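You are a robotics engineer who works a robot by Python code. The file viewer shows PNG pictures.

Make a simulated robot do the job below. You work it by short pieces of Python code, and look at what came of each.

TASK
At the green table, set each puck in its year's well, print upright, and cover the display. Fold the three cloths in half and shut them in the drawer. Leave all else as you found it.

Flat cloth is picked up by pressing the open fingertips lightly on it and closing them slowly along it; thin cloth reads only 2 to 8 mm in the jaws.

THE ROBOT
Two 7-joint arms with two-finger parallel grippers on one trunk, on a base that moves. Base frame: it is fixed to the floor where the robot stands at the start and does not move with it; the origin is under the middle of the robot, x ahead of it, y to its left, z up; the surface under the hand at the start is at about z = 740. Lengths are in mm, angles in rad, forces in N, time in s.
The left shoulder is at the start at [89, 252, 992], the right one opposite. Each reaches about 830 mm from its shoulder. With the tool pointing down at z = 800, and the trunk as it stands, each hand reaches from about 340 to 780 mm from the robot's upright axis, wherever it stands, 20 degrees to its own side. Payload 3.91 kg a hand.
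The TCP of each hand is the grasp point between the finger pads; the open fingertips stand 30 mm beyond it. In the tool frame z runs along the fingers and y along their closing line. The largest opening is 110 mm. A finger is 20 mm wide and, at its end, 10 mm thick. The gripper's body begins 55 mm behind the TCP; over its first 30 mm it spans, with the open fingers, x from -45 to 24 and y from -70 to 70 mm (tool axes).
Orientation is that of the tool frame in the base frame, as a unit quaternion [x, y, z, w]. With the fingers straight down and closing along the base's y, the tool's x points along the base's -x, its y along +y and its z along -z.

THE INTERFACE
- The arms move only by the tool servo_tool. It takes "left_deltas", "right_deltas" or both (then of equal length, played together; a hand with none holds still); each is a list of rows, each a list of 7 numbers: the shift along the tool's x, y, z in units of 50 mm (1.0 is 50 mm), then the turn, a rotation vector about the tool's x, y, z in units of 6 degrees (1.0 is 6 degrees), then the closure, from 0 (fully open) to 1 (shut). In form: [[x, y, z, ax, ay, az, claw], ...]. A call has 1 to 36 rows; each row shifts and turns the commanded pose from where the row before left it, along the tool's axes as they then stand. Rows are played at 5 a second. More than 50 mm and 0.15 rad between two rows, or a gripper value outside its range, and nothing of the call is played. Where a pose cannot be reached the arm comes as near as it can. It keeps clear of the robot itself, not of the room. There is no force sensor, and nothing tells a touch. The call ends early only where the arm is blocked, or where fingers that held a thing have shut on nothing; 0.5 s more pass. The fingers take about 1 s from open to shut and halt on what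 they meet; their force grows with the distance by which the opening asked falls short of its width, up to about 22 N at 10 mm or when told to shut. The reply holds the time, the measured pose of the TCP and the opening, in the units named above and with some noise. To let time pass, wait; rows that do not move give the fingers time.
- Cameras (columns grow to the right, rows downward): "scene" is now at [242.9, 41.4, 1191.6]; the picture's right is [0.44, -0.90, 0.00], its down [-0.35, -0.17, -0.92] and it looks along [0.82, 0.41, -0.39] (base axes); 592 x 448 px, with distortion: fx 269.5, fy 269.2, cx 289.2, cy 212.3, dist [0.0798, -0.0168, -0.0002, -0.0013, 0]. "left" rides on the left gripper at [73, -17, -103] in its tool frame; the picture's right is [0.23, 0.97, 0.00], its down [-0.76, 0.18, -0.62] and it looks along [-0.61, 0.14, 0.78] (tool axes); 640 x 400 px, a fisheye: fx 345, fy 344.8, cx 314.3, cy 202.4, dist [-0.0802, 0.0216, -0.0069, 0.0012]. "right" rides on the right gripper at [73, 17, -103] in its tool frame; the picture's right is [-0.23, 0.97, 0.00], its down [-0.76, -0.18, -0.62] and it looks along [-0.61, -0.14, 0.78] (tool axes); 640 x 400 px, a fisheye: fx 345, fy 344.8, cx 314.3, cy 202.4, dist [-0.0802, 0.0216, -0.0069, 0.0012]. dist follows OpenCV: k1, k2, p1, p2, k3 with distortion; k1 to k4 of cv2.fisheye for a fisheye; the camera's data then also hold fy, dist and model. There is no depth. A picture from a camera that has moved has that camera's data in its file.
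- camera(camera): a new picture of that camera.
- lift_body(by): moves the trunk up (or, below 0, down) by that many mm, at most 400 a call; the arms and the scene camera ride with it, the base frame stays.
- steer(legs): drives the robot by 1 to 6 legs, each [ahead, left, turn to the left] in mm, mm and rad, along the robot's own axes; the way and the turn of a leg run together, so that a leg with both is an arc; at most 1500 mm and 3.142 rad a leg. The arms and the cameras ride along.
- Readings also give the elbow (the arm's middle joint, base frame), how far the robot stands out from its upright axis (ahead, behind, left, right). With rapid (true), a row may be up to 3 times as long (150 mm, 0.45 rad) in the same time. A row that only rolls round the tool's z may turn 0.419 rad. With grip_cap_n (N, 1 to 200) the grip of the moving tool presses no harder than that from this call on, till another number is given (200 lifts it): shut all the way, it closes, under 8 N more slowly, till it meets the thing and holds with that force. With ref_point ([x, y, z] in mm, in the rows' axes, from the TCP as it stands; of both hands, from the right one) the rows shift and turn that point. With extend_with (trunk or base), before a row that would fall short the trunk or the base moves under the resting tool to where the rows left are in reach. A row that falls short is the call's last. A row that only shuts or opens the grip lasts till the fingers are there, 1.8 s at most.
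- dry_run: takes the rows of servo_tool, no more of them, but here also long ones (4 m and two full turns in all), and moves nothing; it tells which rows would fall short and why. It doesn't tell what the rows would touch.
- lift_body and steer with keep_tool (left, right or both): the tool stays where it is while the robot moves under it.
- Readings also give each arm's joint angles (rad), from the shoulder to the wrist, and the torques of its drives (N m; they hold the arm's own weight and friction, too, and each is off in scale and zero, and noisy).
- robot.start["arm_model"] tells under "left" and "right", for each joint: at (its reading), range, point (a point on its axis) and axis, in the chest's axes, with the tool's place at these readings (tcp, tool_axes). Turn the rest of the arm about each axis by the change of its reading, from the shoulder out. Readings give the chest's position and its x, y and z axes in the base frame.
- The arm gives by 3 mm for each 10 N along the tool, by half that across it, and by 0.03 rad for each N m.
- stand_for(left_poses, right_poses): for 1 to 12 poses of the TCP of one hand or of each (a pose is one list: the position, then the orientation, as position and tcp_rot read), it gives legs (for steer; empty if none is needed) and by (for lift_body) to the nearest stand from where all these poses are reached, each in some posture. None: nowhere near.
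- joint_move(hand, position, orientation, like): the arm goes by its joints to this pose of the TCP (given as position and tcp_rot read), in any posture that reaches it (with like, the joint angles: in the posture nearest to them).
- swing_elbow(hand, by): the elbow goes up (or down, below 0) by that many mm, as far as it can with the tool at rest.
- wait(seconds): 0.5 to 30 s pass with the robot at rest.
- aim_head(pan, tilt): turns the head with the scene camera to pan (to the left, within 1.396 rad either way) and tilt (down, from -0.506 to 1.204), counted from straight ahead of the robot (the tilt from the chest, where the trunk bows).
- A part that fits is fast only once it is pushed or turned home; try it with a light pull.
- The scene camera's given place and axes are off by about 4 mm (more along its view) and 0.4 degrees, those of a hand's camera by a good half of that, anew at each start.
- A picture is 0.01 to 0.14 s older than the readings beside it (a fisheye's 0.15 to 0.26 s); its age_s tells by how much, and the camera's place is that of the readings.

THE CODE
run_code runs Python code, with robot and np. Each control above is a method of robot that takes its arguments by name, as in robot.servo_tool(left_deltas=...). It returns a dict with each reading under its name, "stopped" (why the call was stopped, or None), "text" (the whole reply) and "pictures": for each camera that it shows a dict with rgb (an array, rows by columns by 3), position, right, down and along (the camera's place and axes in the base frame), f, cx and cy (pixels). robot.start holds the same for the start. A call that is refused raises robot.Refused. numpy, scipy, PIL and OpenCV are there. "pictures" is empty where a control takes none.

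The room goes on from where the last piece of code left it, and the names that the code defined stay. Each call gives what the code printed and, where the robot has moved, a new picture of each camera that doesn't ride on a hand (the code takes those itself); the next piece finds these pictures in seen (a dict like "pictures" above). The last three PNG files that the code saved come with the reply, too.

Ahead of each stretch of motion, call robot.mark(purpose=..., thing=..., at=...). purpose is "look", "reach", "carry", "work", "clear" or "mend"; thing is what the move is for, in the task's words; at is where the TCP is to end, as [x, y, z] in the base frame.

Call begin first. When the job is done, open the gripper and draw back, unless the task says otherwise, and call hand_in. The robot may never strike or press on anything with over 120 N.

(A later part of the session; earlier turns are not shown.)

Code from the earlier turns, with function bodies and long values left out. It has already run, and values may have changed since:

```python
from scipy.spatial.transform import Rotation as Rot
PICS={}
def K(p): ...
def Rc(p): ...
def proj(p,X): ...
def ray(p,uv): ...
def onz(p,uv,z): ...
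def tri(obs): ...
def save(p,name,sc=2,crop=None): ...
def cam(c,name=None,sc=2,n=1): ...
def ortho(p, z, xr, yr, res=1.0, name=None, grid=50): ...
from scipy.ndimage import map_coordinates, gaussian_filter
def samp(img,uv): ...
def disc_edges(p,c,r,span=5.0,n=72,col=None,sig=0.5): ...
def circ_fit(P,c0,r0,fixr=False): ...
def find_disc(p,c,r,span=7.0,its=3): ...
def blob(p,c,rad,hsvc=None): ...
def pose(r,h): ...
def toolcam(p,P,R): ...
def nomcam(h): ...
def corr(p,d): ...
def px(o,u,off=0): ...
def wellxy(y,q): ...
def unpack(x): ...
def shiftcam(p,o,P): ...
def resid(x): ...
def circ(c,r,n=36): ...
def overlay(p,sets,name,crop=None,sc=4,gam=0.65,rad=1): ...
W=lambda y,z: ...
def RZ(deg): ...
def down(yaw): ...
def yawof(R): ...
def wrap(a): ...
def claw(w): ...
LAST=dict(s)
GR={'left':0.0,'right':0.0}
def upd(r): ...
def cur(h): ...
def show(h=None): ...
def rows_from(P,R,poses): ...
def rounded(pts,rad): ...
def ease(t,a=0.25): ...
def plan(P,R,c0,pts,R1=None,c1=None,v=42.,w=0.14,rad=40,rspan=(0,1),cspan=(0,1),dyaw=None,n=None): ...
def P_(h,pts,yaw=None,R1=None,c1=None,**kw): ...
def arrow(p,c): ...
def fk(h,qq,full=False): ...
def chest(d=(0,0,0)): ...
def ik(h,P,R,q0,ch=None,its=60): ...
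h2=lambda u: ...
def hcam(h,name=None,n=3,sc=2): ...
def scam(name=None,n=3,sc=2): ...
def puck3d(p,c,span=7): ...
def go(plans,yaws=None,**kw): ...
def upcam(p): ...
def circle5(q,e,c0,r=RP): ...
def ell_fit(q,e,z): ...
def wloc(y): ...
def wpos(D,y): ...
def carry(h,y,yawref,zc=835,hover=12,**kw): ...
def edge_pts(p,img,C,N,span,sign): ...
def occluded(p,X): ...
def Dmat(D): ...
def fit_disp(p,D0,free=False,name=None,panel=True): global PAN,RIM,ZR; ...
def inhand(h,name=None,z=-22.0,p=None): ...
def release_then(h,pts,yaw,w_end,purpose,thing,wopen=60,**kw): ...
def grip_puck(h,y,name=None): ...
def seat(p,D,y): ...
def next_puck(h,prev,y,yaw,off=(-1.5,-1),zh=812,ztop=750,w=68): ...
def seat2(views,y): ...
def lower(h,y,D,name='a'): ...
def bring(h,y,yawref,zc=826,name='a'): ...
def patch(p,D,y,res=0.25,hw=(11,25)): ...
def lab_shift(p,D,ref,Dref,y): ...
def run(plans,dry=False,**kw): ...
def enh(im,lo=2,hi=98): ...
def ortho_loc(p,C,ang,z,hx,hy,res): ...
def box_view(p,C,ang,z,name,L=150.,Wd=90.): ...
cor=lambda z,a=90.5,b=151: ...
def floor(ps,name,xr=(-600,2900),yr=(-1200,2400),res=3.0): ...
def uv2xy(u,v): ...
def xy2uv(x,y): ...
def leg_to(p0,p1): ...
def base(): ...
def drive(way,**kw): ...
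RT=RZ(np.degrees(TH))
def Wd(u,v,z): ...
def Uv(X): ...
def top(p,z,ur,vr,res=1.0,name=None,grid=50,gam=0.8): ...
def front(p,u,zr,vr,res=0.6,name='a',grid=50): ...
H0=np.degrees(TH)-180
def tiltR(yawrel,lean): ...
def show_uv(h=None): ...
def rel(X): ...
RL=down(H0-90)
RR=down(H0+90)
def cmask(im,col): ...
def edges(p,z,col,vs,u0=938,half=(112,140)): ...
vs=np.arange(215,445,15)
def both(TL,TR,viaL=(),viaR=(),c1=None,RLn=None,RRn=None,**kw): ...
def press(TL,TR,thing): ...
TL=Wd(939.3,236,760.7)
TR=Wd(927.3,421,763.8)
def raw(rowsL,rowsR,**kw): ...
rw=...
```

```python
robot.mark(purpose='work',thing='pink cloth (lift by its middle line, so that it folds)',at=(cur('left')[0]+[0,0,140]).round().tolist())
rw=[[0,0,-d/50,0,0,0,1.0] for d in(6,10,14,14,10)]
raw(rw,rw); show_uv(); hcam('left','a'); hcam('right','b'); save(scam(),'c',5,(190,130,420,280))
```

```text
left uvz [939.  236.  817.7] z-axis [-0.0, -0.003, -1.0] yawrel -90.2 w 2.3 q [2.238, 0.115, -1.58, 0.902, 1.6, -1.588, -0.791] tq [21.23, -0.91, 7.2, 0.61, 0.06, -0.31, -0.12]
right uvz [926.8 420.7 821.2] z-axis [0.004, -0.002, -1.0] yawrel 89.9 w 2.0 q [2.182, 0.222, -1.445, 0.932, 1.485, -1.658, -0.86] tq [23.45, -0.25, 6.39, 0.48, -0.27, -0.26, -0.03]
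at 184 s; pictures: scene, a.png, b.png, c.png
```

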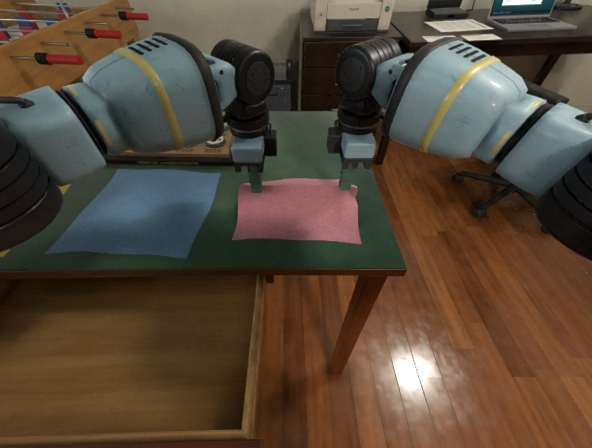

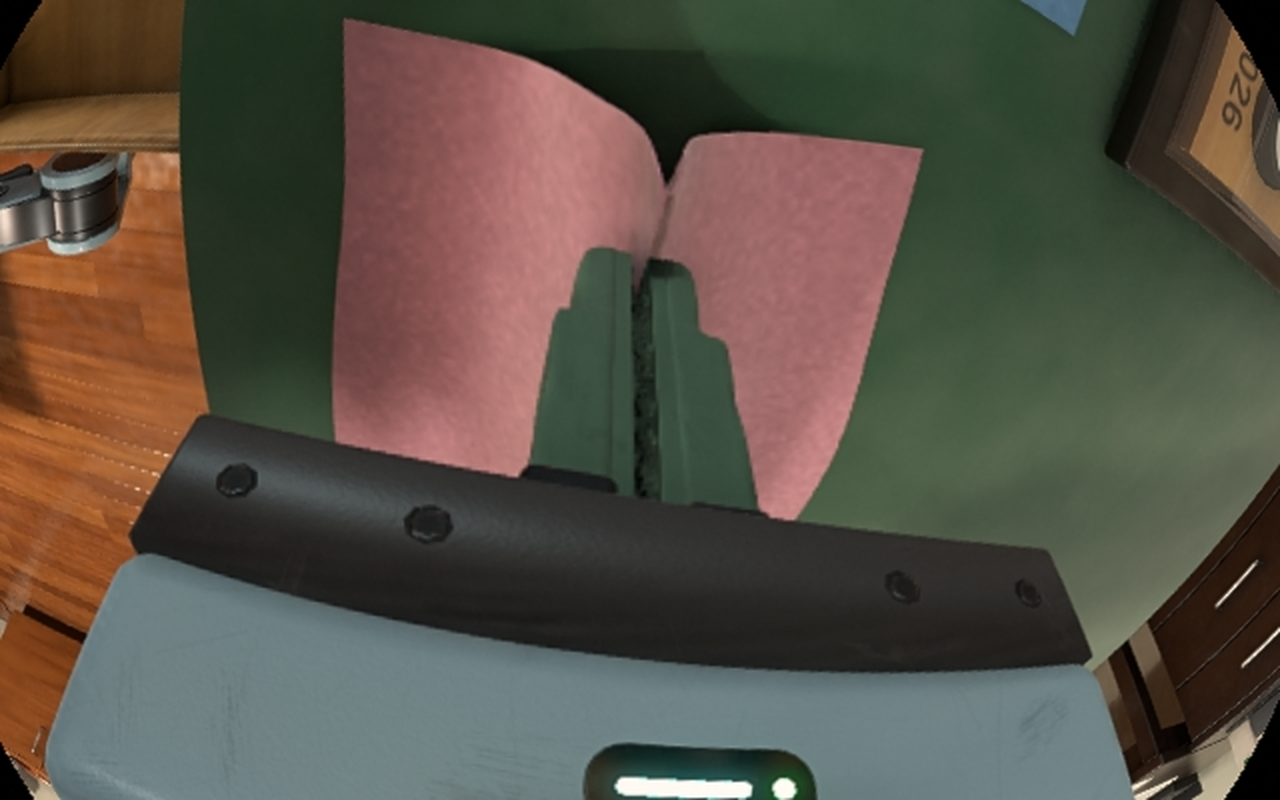

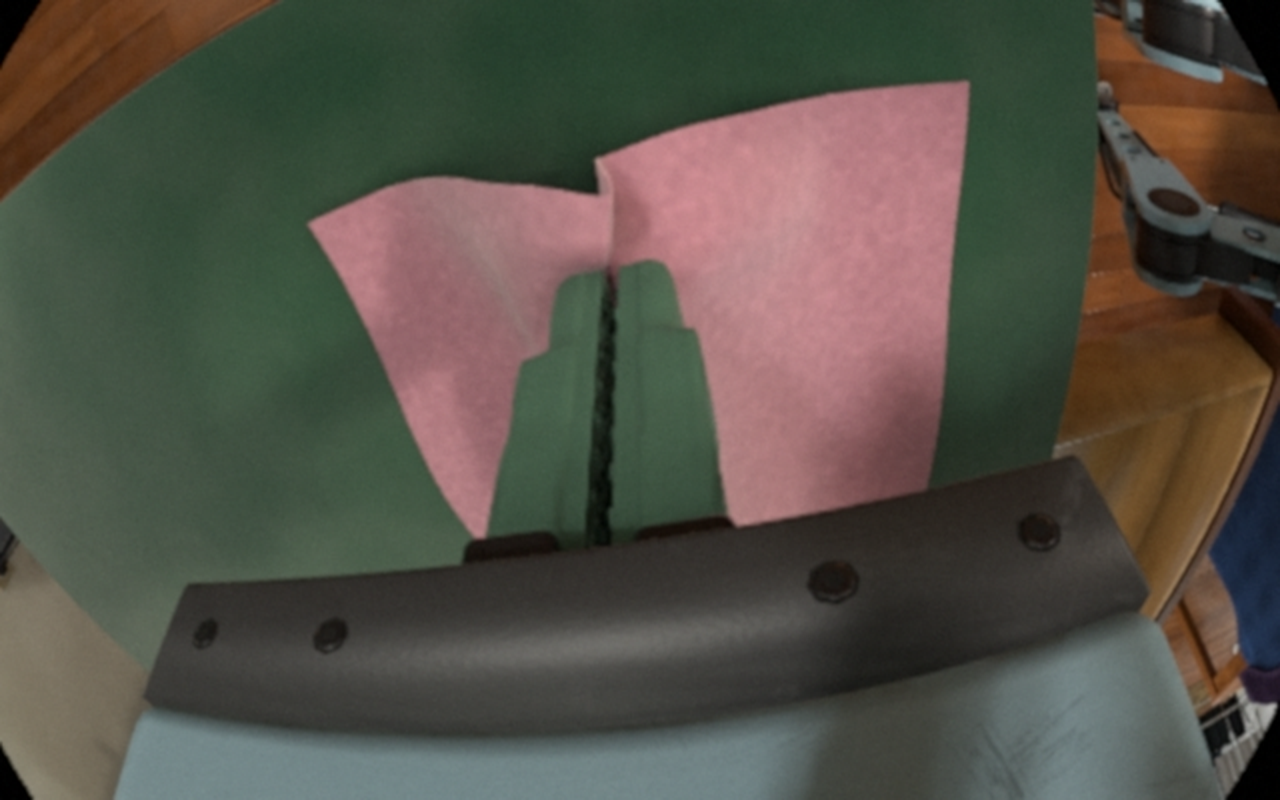

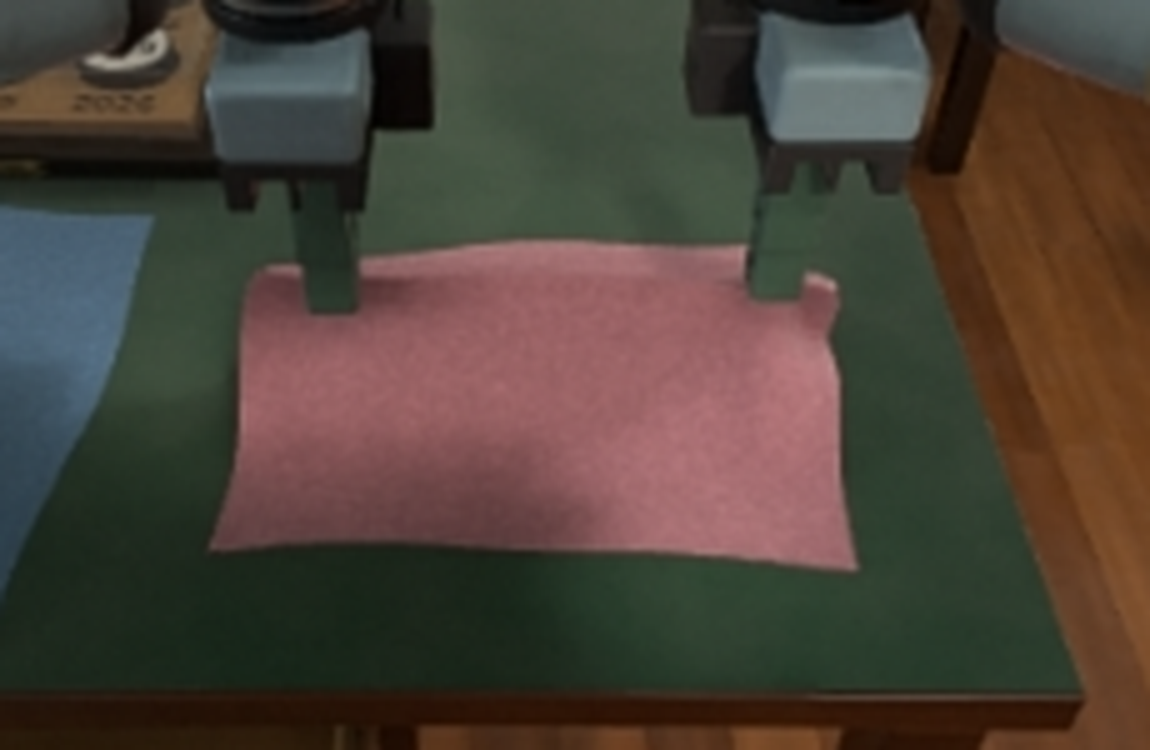

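```python
PL_,PR_=cur('left')[0],cur('right')[0]; up=np.array([0,0,1.]); eu=RT[:,0]; ev=RT[:,1]
pl=both(PL_+92*up+30*eu,PR_+92*up+30*eu,[PL_+70*up],[PR_+70*up],v=16,rad=30)
r=run(pl,dry=True)
if 'every row' in r['text']:
    go(pl); show_uv(); hcam('left','HL'); hcam('right','HR'); save(scam('S19'),'c',5,(190,100,420,280))
```

```text
every row is in reach
left rows 9 at [944.3 322.5 909.4] err [ 0.4  0.4 -0.3] rot err deg [-0.1 -0.1 -0.1] w 2.3 q [2.375, 0.176, -1.517, 1.054, 1.677, -1.728, -0.686]
right rows 9 at [915.3 505.5 913.1] err [ 0.2  0.5 -0.1] rot err deg [-0.2  0.2 -0.1] w 2.0 q [2.314, 0.284, -1.393, 1.089, 1.567, -1.801, -0.752]
left uvz [969.5 236.3 909.4] z-axis [0.001, -0.001, -1.0] yawrel -90.1 w 2.3 q [2.375, 0.176, -1.517, 1.054, 1.677, -1.728, -0.686] tq [20.06, 1.69, 7.43, 0.99, 0.03, -0.41, -0.12]
right uvz [957.  421.2 913.1] z-axis [-0.003, -0.003, -1.0] yawrel 89.9 w 2.0 q [2.314, 0.284, -1.393, 1.089, 1.567, -1.801, -0.752] tq [22.38, 0.22, 6.67, 0.01, -0.21, -0.39, -0.09]
at 187 s; pictures: scene, HR.png, S19.png, c.png
```

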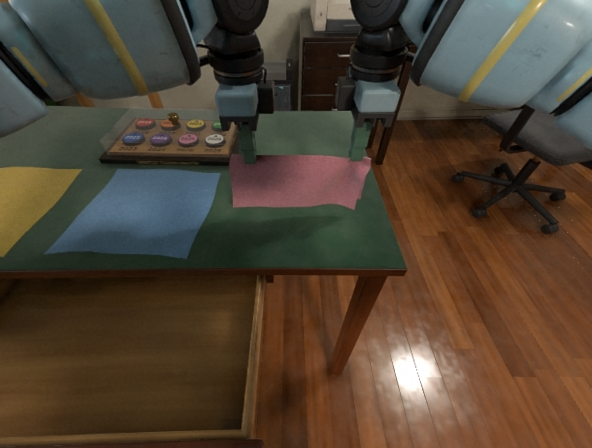

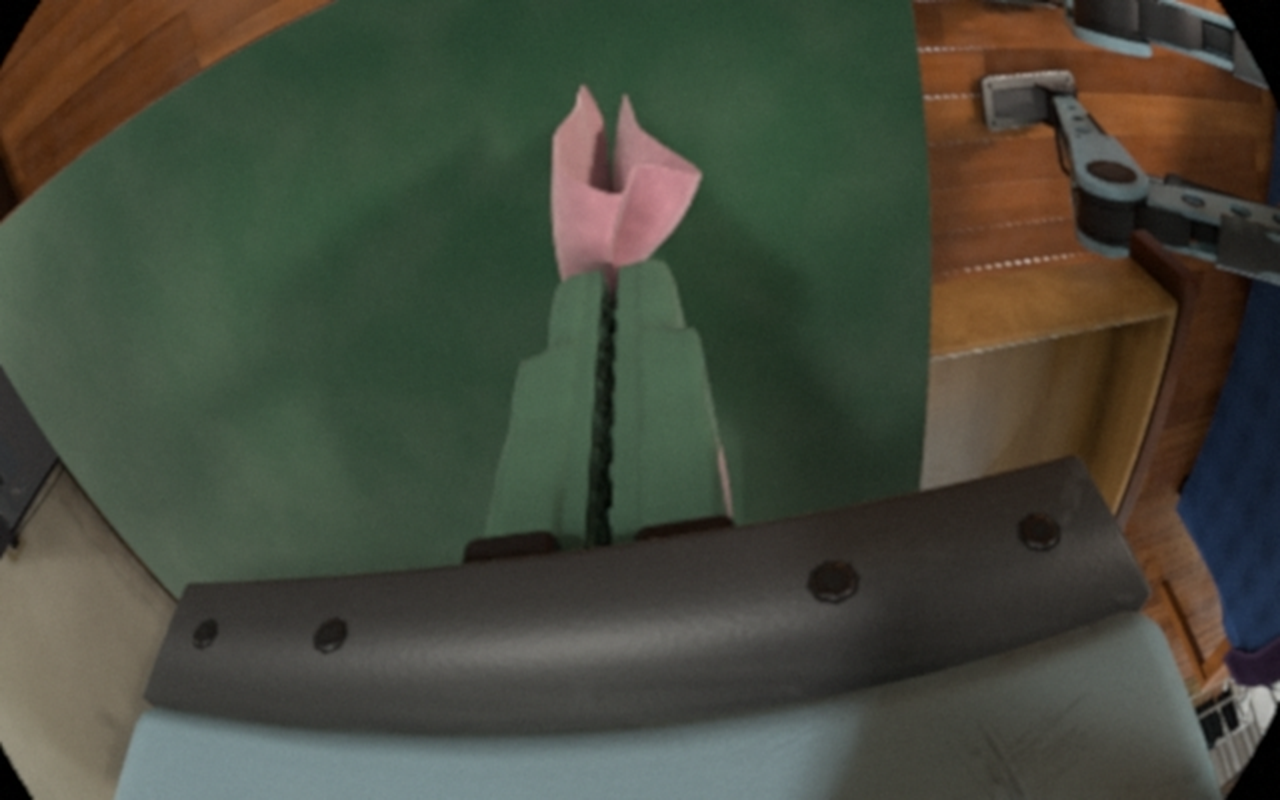

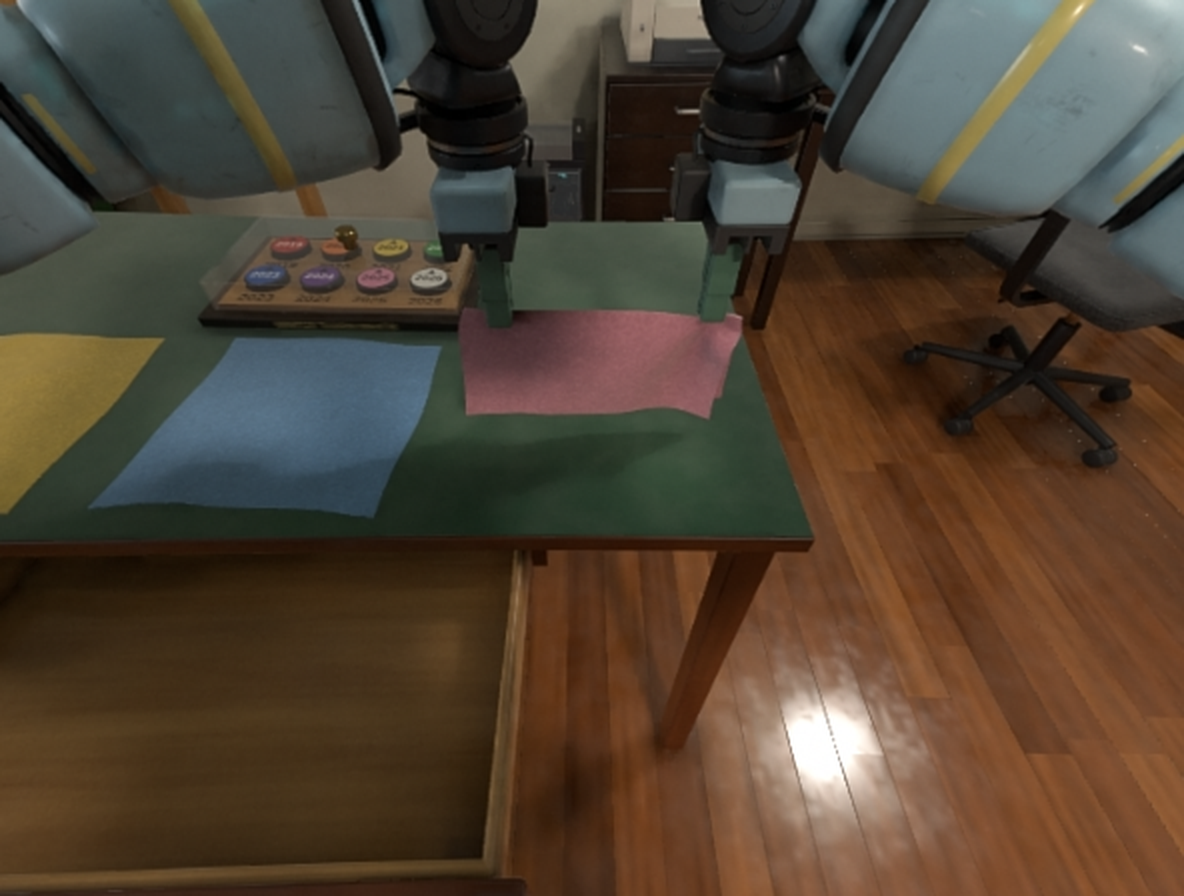

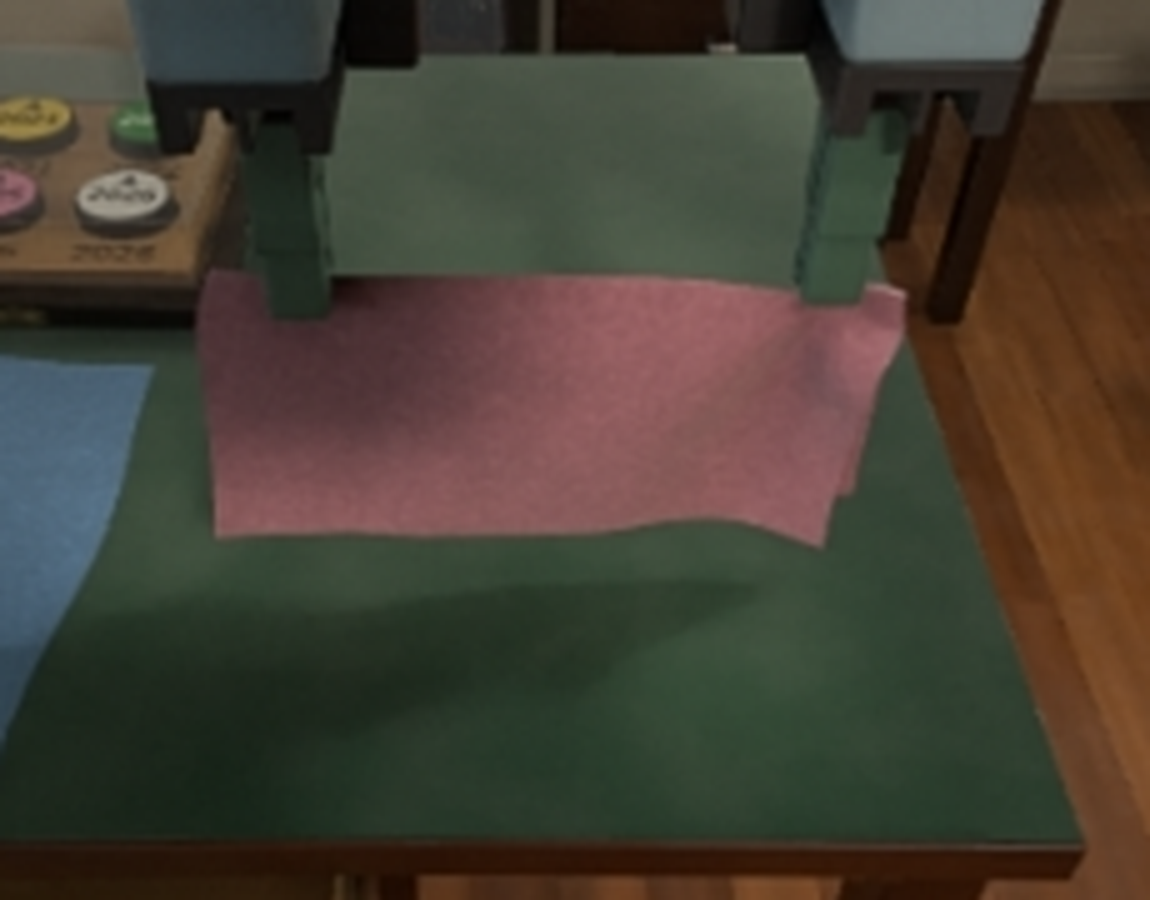

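```python
S19=PICS['S19']; save(PICS['HL'],'a',2)
def shifted(p,d): q=dict(p); q['position']=p['position']+d; return q
HRc=shifted(PICS['HR'],Wd(7,-1,0.5))
for nm,a,b in(('right near',(709,418),(626,95)),('right far',(721,398),(584,85))):
    X,res=tri([(S19,h2(a)),(HRc,h2(b))]); print(nm,Uv(X),res)
```

```text
right near [968.2 438.8 763.6] [1.2 1.2]
right far [956.4 449.5 780.6] [1. 1.]
at 187 s; pictures: a.png
```

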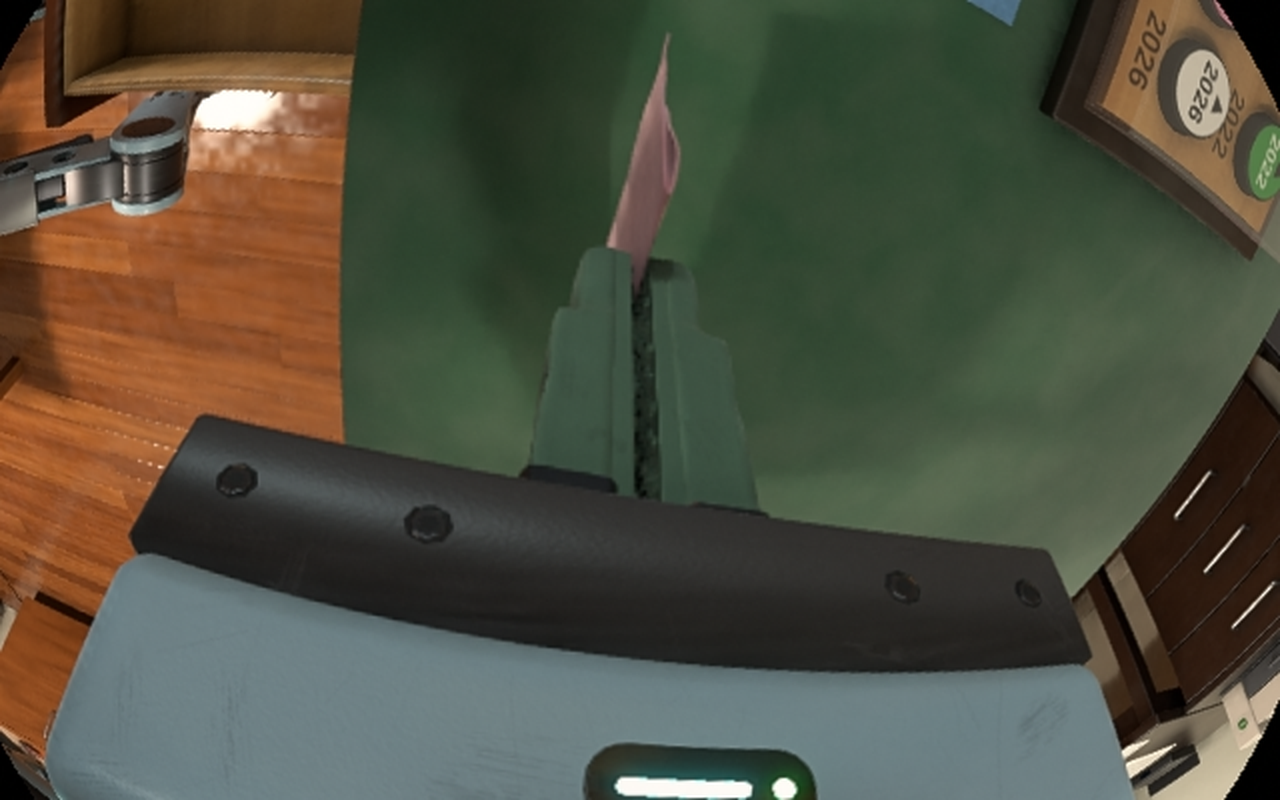

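```python
robot.mark(purpose='carry',thing='pink cloth',at=Wd(1252,-90,689).round().tolist())
drive([(1600,0,-180)]); show_uv()
def lay_plan(vc,zf=0.,uend=1252,L=118):
    """vc: middle of the cloth in the drawer; zf: height of what lies there"""
    A,B=Uv(cur('left')[0]),Uv(cur('right')[0]); half=(B[1]-A[1])/2; du=B[0]-A[0]+5; out={}
    pts={}
    for h,X,v,z0,o in(('left',A,vc-half,678.5+zf,0),('right',B,vc+half,682.5+zf,-5)):
        pts[h]=[Wd(1108+o,v,X[2]-4),Wd(1116+o,v,z0+L+16),Wd(1132+o,v,z0+L-8),Wd(uend-58+o,v,z0+58),Wd(uend+o,v,z0+11)]
    return both(pts['left'][-1],pts['right'][-1],pts['left'][:-1],pts['right'][:-1],v=20,rad=40)
pl=lay_plan(2); print(len(pl['left'])); r=run(pl,dry=True); save(scam(),'a',2)
```

```text
legs [[0.36, 300.96, -0.01]] now u,v [1603.1   -0.3] heading to room -179.5 took 4.1 stopped None out [700.0, 320.0, 350.0, 390.0]
left uvz [971.6 -68.7 909.5] z-axis [0.001, -0.001, -1.0] yawrel -90.0 w 2.3 q [2.375, 0.178, -1.517, 1.056, 1.677, -1.728, -0.686] tq [20.96, 0.25, 7.01, -0.48, 0.0, -0.44, -0.15]
right uvz [958.3 116.2 912.9] z-axis [-0.003, -0.003, -1.0] yawrel 90.1 w 2.0 q [2.314, 0.284, -1.393, 1.089, 1.567, -1.801, -0.752] tq [22.28, 1.08, 6.77, 0.33, -0.28, -0.3, -0.03]
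28
every row is in reach
at 191 s; pictures: scene, a.png
```

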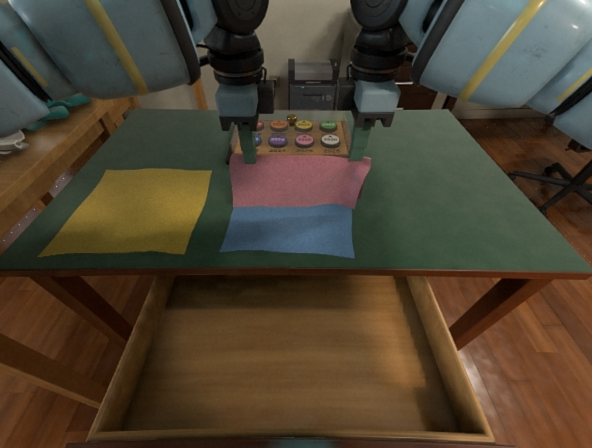

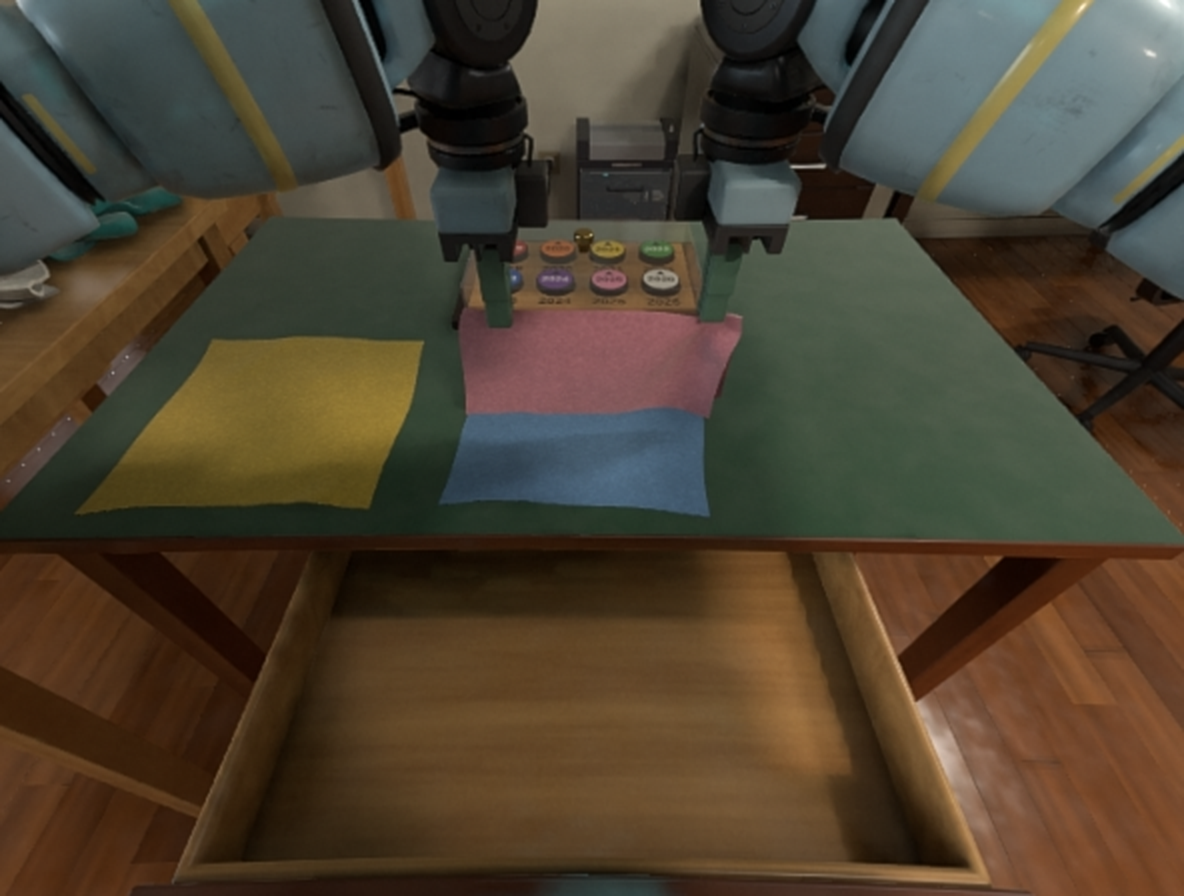

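```python
def lay_plan(vc,zf=0.,uend=1254,L=118,zend=11):
    A,B=Uv(cur('left')[0]),Uv(cur('right')[0]); half=(B[1]-A[1])/2; pts={}
    for h,X,v,z0,o in(('left',A,vc-half,678.5+zf,0),('right',B,vc+half,682.5+zf,-5)):
        pts[h]=[Wd(1117+o,v,X[2]),Wd(1120+o,v,z0+L+16),Wd(1135+o,v,z0+L-8),Wd(uend-58+o,v,z0+58),Wd(uend+o,v,z0+zend)]
    return both(pts['left'][-1],pts['right'][-1],pts['left'][:-1],pts['right'][:-1],v=20,rad=35)
pl=lay_plan(2); r=run(pl,dry=True)
if 'every row' in r['text']:
    go(pl); show_uv(); hcam('left','a'); hcam('right','b'); scam('S20')
```

```text
every row is in reach
left rows 29 at [1257.3   22.2  690.1] err [ 0.2 -0.4  0.6] rot err deg [ 0.2  0.  -0.1] w 2.3 q [1.997, 0.52, -1.765, 2.271, 1.239, -1.463, 0.208]
right rows 29 at [1235.3  205.6  693.3] err [-0.2 -0.7 -0.2] rot err deg [ 0.2 -0.1  0. ] w 0.0 q [1.918, 0.559, -1.672, 2.274, 1.223, -1.543, 0.171]
left uvz [1254.2  -90.9  690.1] z-axis [0.0, 0.003, -1.0] yawrel -90.1 w 2.3 q [1.997, 0.52, -1.765, 2.271, 1.239, -1.463, 0.208] tq [12.81, 0.22, 6.47, 2.76, 0.11, -0.28, -0.03]
right uvz [1248.8   93.7  693.3] z-axis [0.002, 0.004, -1.0] yawrel 90.0 w 0.0 q [1.918, 0.559, -1.672, 2.274, 1.223, -1.543, 0.171] tq [15.05, 0.55, 6.3, 2.33, -0.23, -0.16, -0.06]
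at 197 s; pictures: scene, a.png, b.png, S20.png
```

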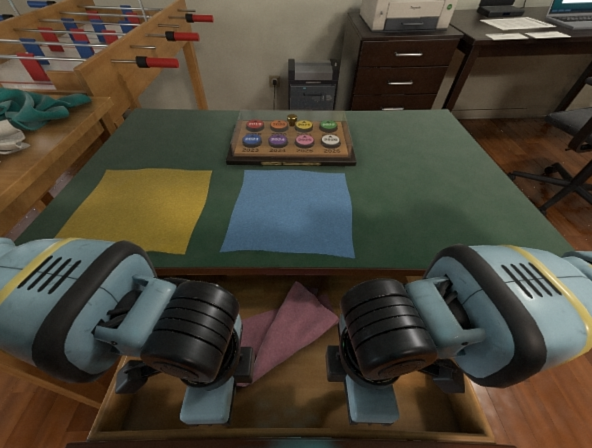

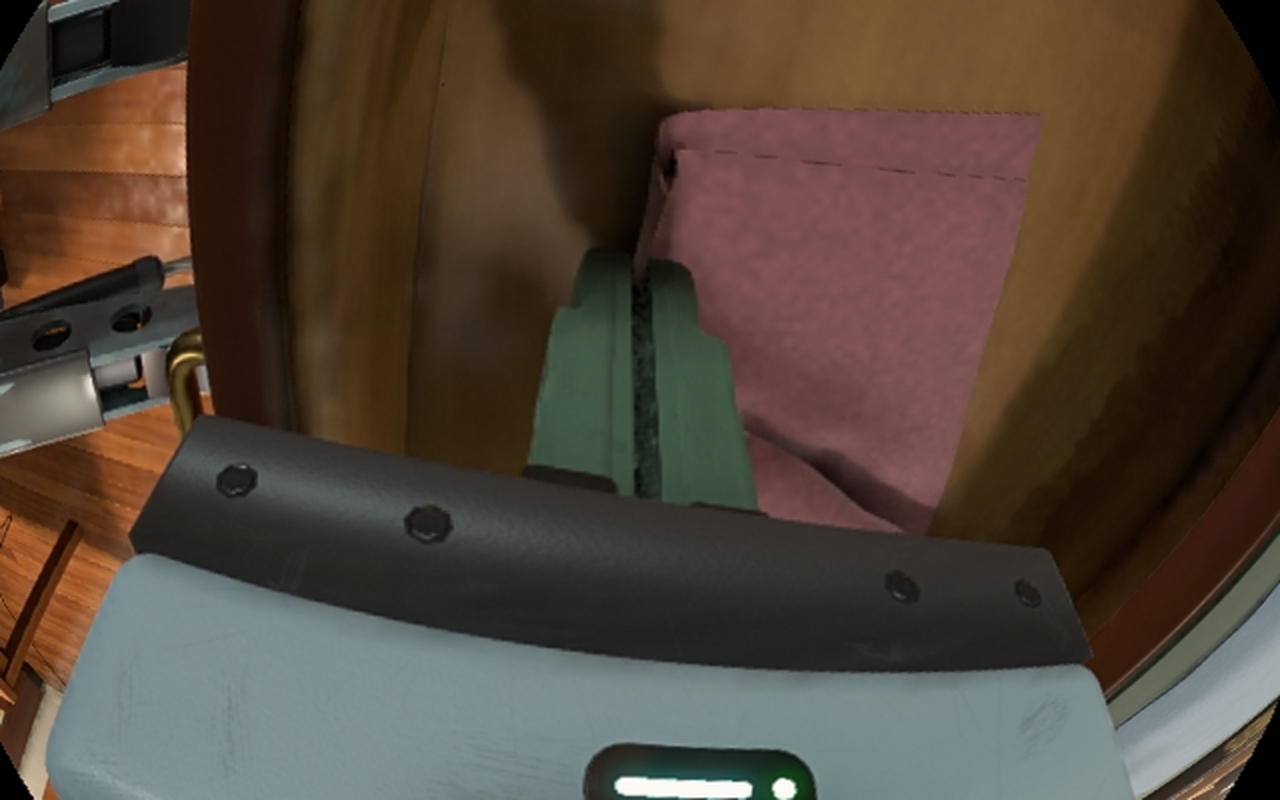

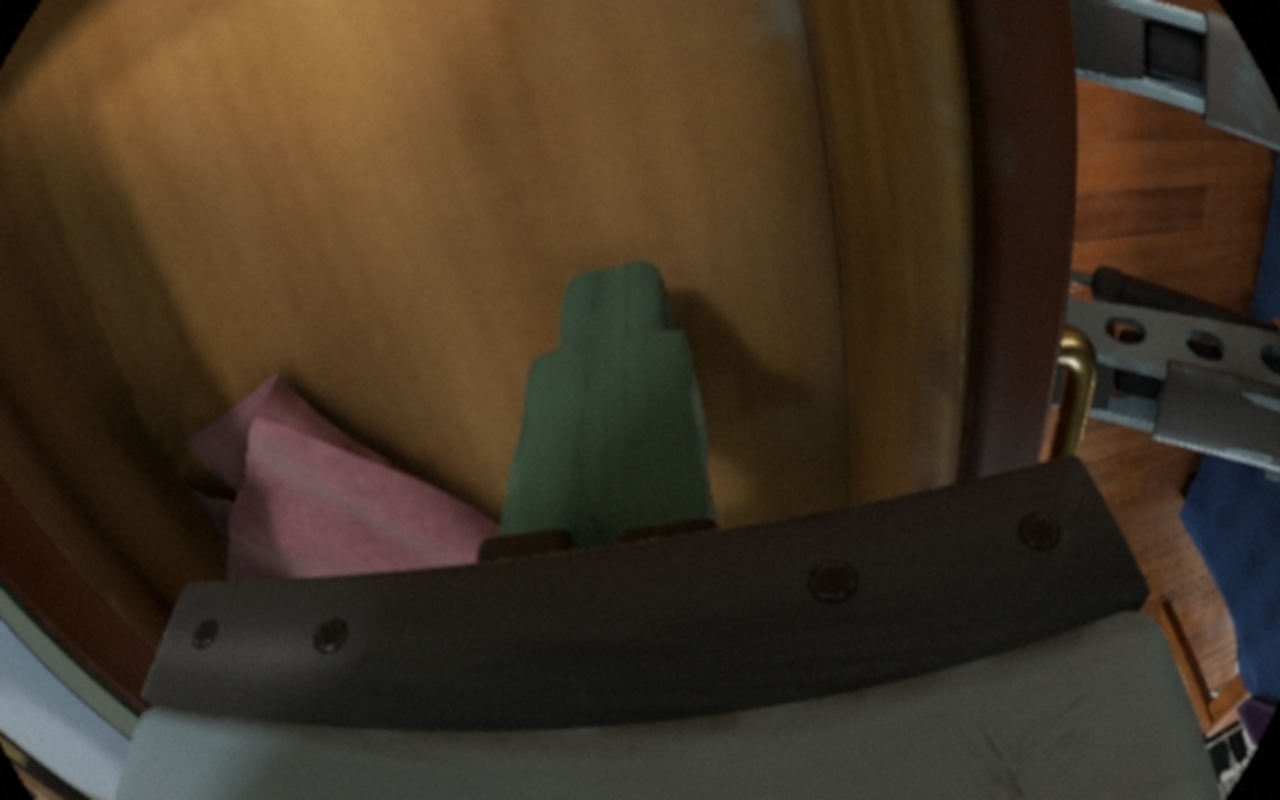

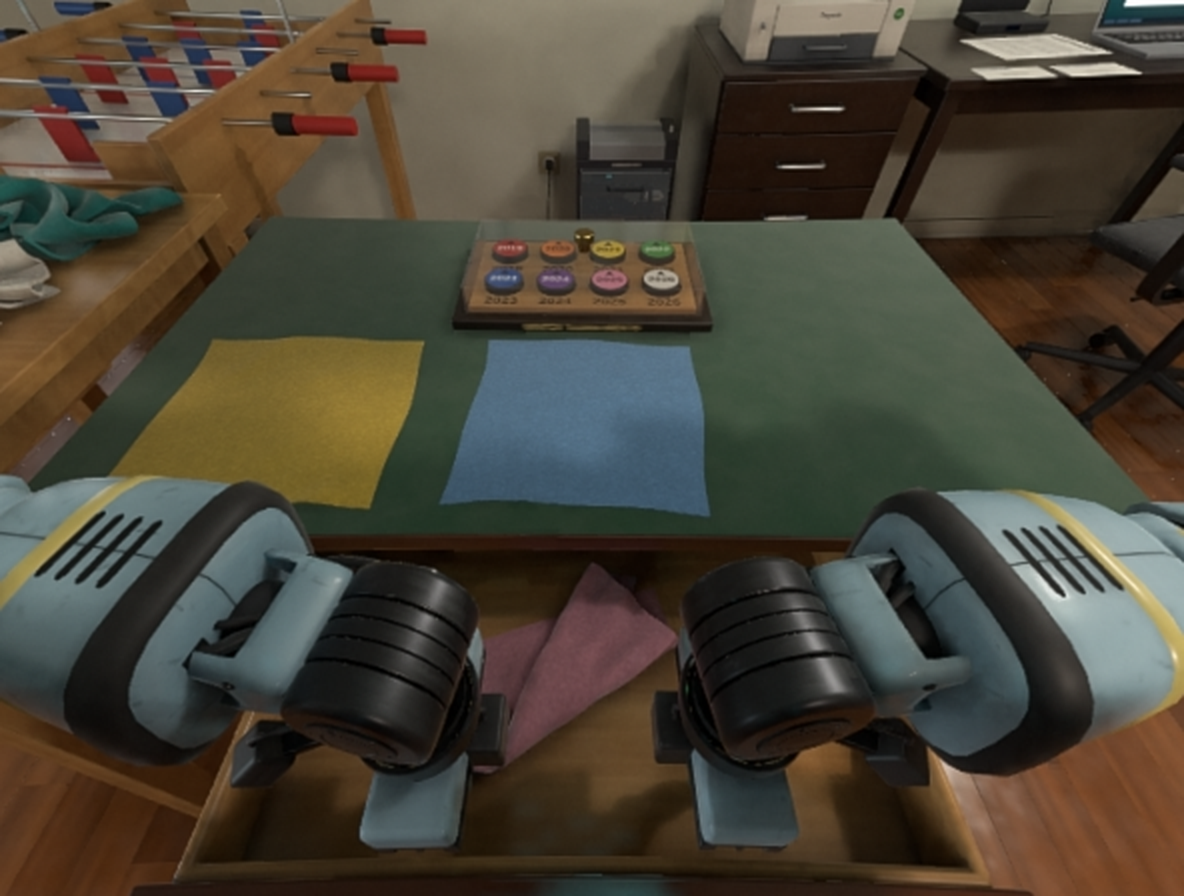

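```python
S20=scam('S20',n=12); pL=hcam('left',n=6); pR=hcam('right',n=10)
top(S20,655,(1040,1320),(-180,140),0.3,'a',50,0.55); top(pR,655,(1040,1320),(-180,140),0.3,'b',50,0.5); top(pL,652,(1040,1320),(-180,140),0.3,'c',50,0.55)
for nm,a,b in(('tip',(679,638),(258,420)),('corner2',(652,590),(192,443)),('c3',(673,625),(276,375))):
    X,res=tri([(S20,h2(a)),(shifted(pR,Wd(4,0,0)),h2(b))]); print(nm,Uv(X),res)
```

```text
tip [1154.7   90.8  670.6] [0.6 0.6]
corner2 [1098.1   73.9  648. ] [0.8 0.8]
c3 [1137.2   88.4  642.7] [7.2 7.2]
at 197 s; pictures: a.png, b.png, c.png
```

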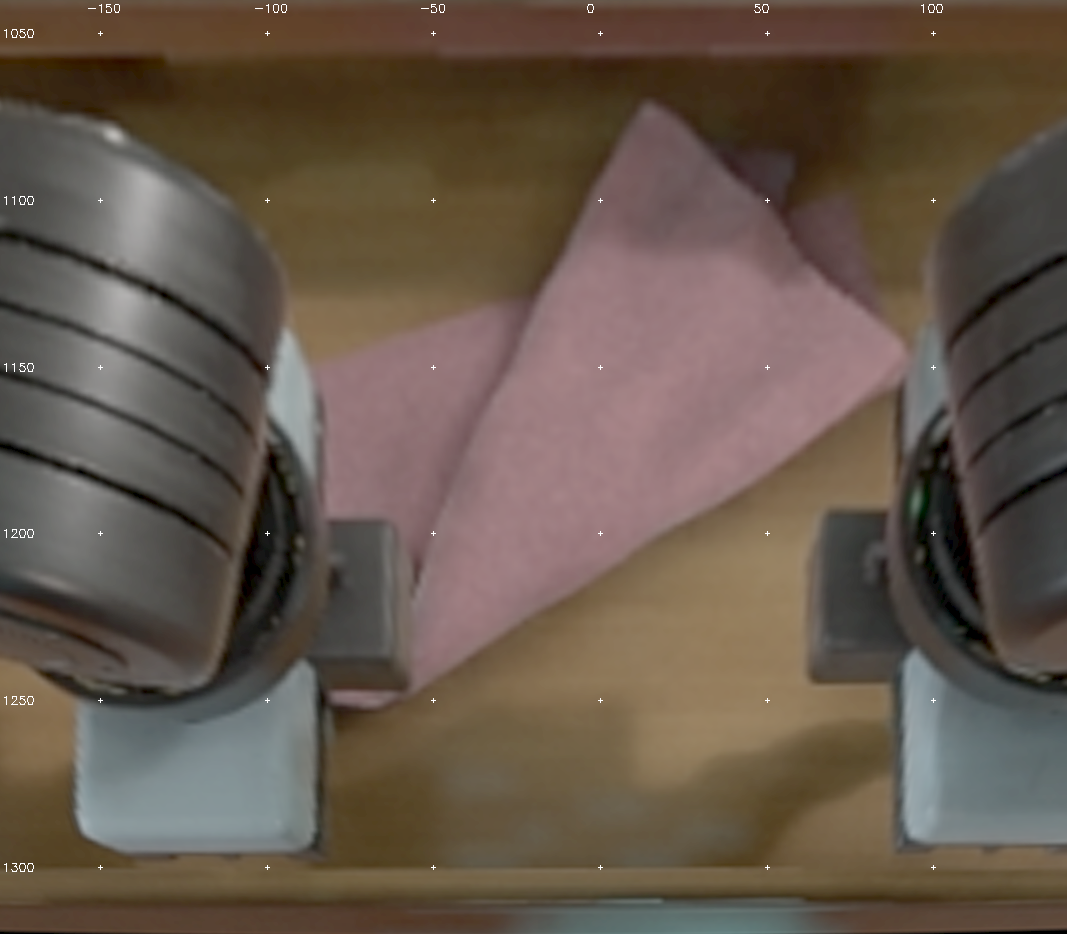

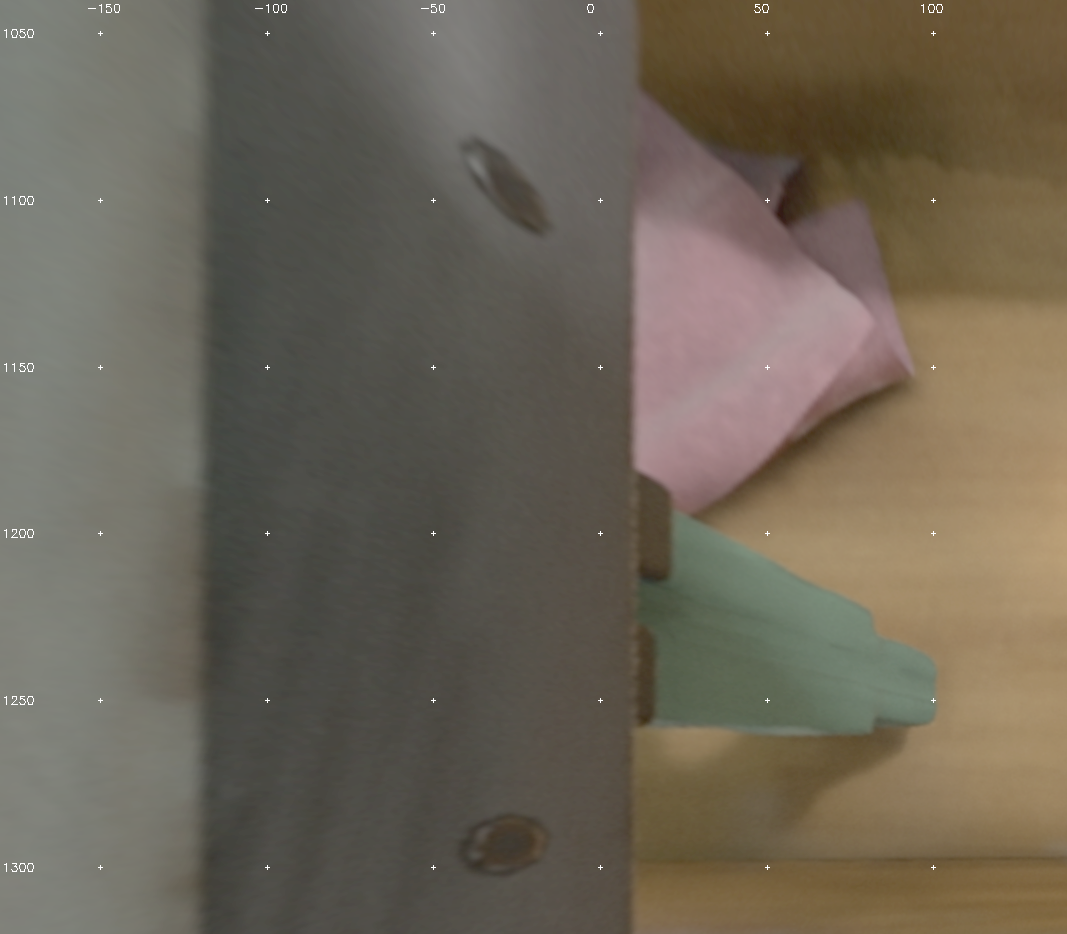

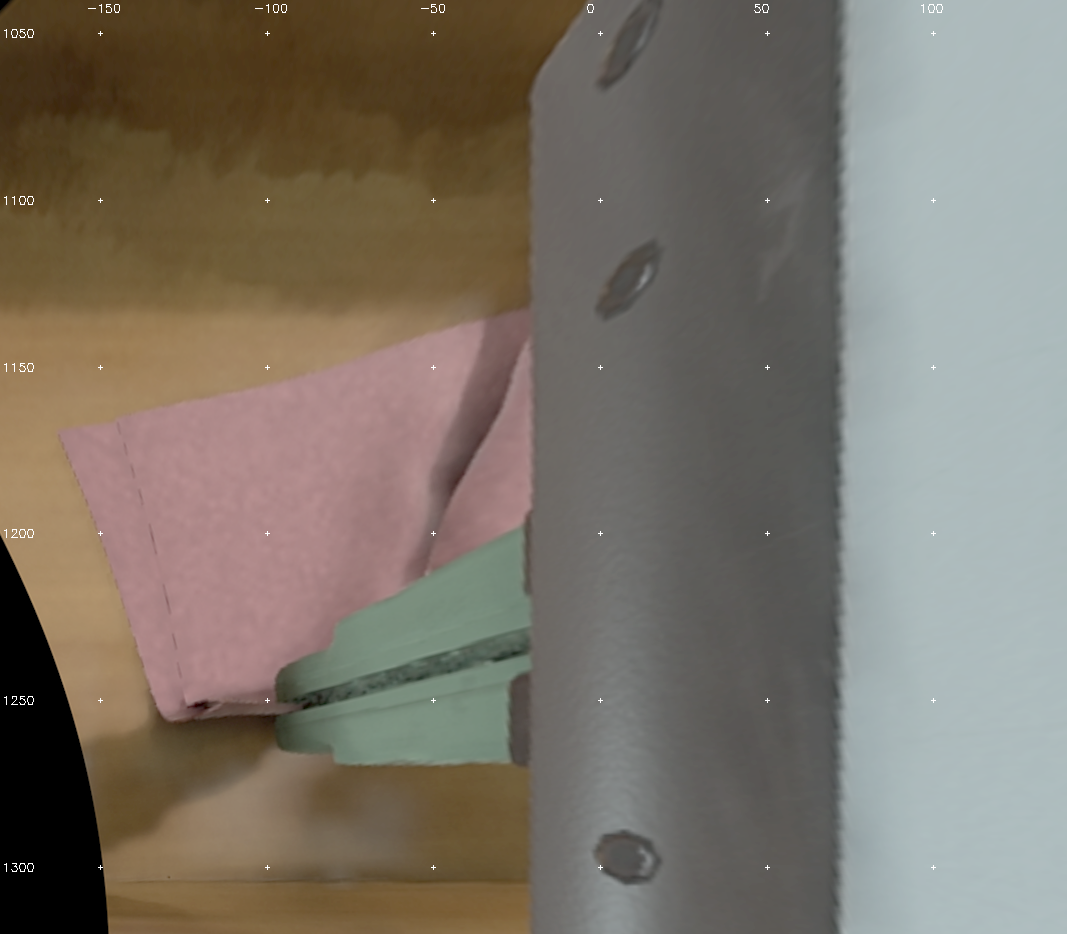

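```python
def leanR(yawrel,lean):
    R=down(H0+yawrel); return Rot.from_rotvec(-R[:,1]*np.radians(lean)).as_matrix()@R
def tcp_for(u,v,ztip,R): return Wd(u,v,ztip)-34*R[:,2]
RC=leanR(16,15); print(Uv(RC[:,2]).round(2).tolist())
T=tcp_for(1124,100,690,RC); P=cur('right')[0]
ps=P_('right',[P+[0,0,42],T],yaw=H0+16,R1=RC,c1=claw(44),rad=40,rspan=(0.1,1))
r=run({'right':ps},dry=True)
if 'every row' in r['text']:
    robot.mark(purpose='mend',thing='pink cloth (its loose corner)',at=T.round().tolist())
    go({'right':ps},{'right':H0+16}); show_uv(); p=hcam('right','M1',n=10); overlay(p,[],'M1',None,2,0.6)
    top(p,650,(1040,1240),(-60,180),0.25,'b',25,0.5)
```

```text
[-0.25, -0.07, -0.97]
every row is in reach
right rows 14 at [1119.   204.4  722.8] err [ 0.3  0.6 -0. ] rot err deg [-0.2  0.  -0.2] w 44.9 q [1.869, 0.627, -1.478, 2.119, 1.042, -1.522, 1.204]
left uvz [1254.2  -90.9  689.8] z-axis [0.0, 0.003, -1.0] yawrel -90.1 w 2.3 q [2.007, 0.518, -1.778, 2.271, 1.243, -1.452, 0.211] tq [13.34, -0.66, 7.19, 3.31, 0.14, -0.2, -0.13]
right uvz [1132.8  103.   722.8] z-axis [-0.25, -0.073, -0.965] yawrel 15.7 w 44.9 q [1.869, 0.627, -1.478, 2.119, 1.042, -1.522, 1.204] tq [15.82, 0.38, 7.44, 2.19, -0.35, -0.1, -0.05]
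at 200 s; pictures: scene, M1.png, b.png
```

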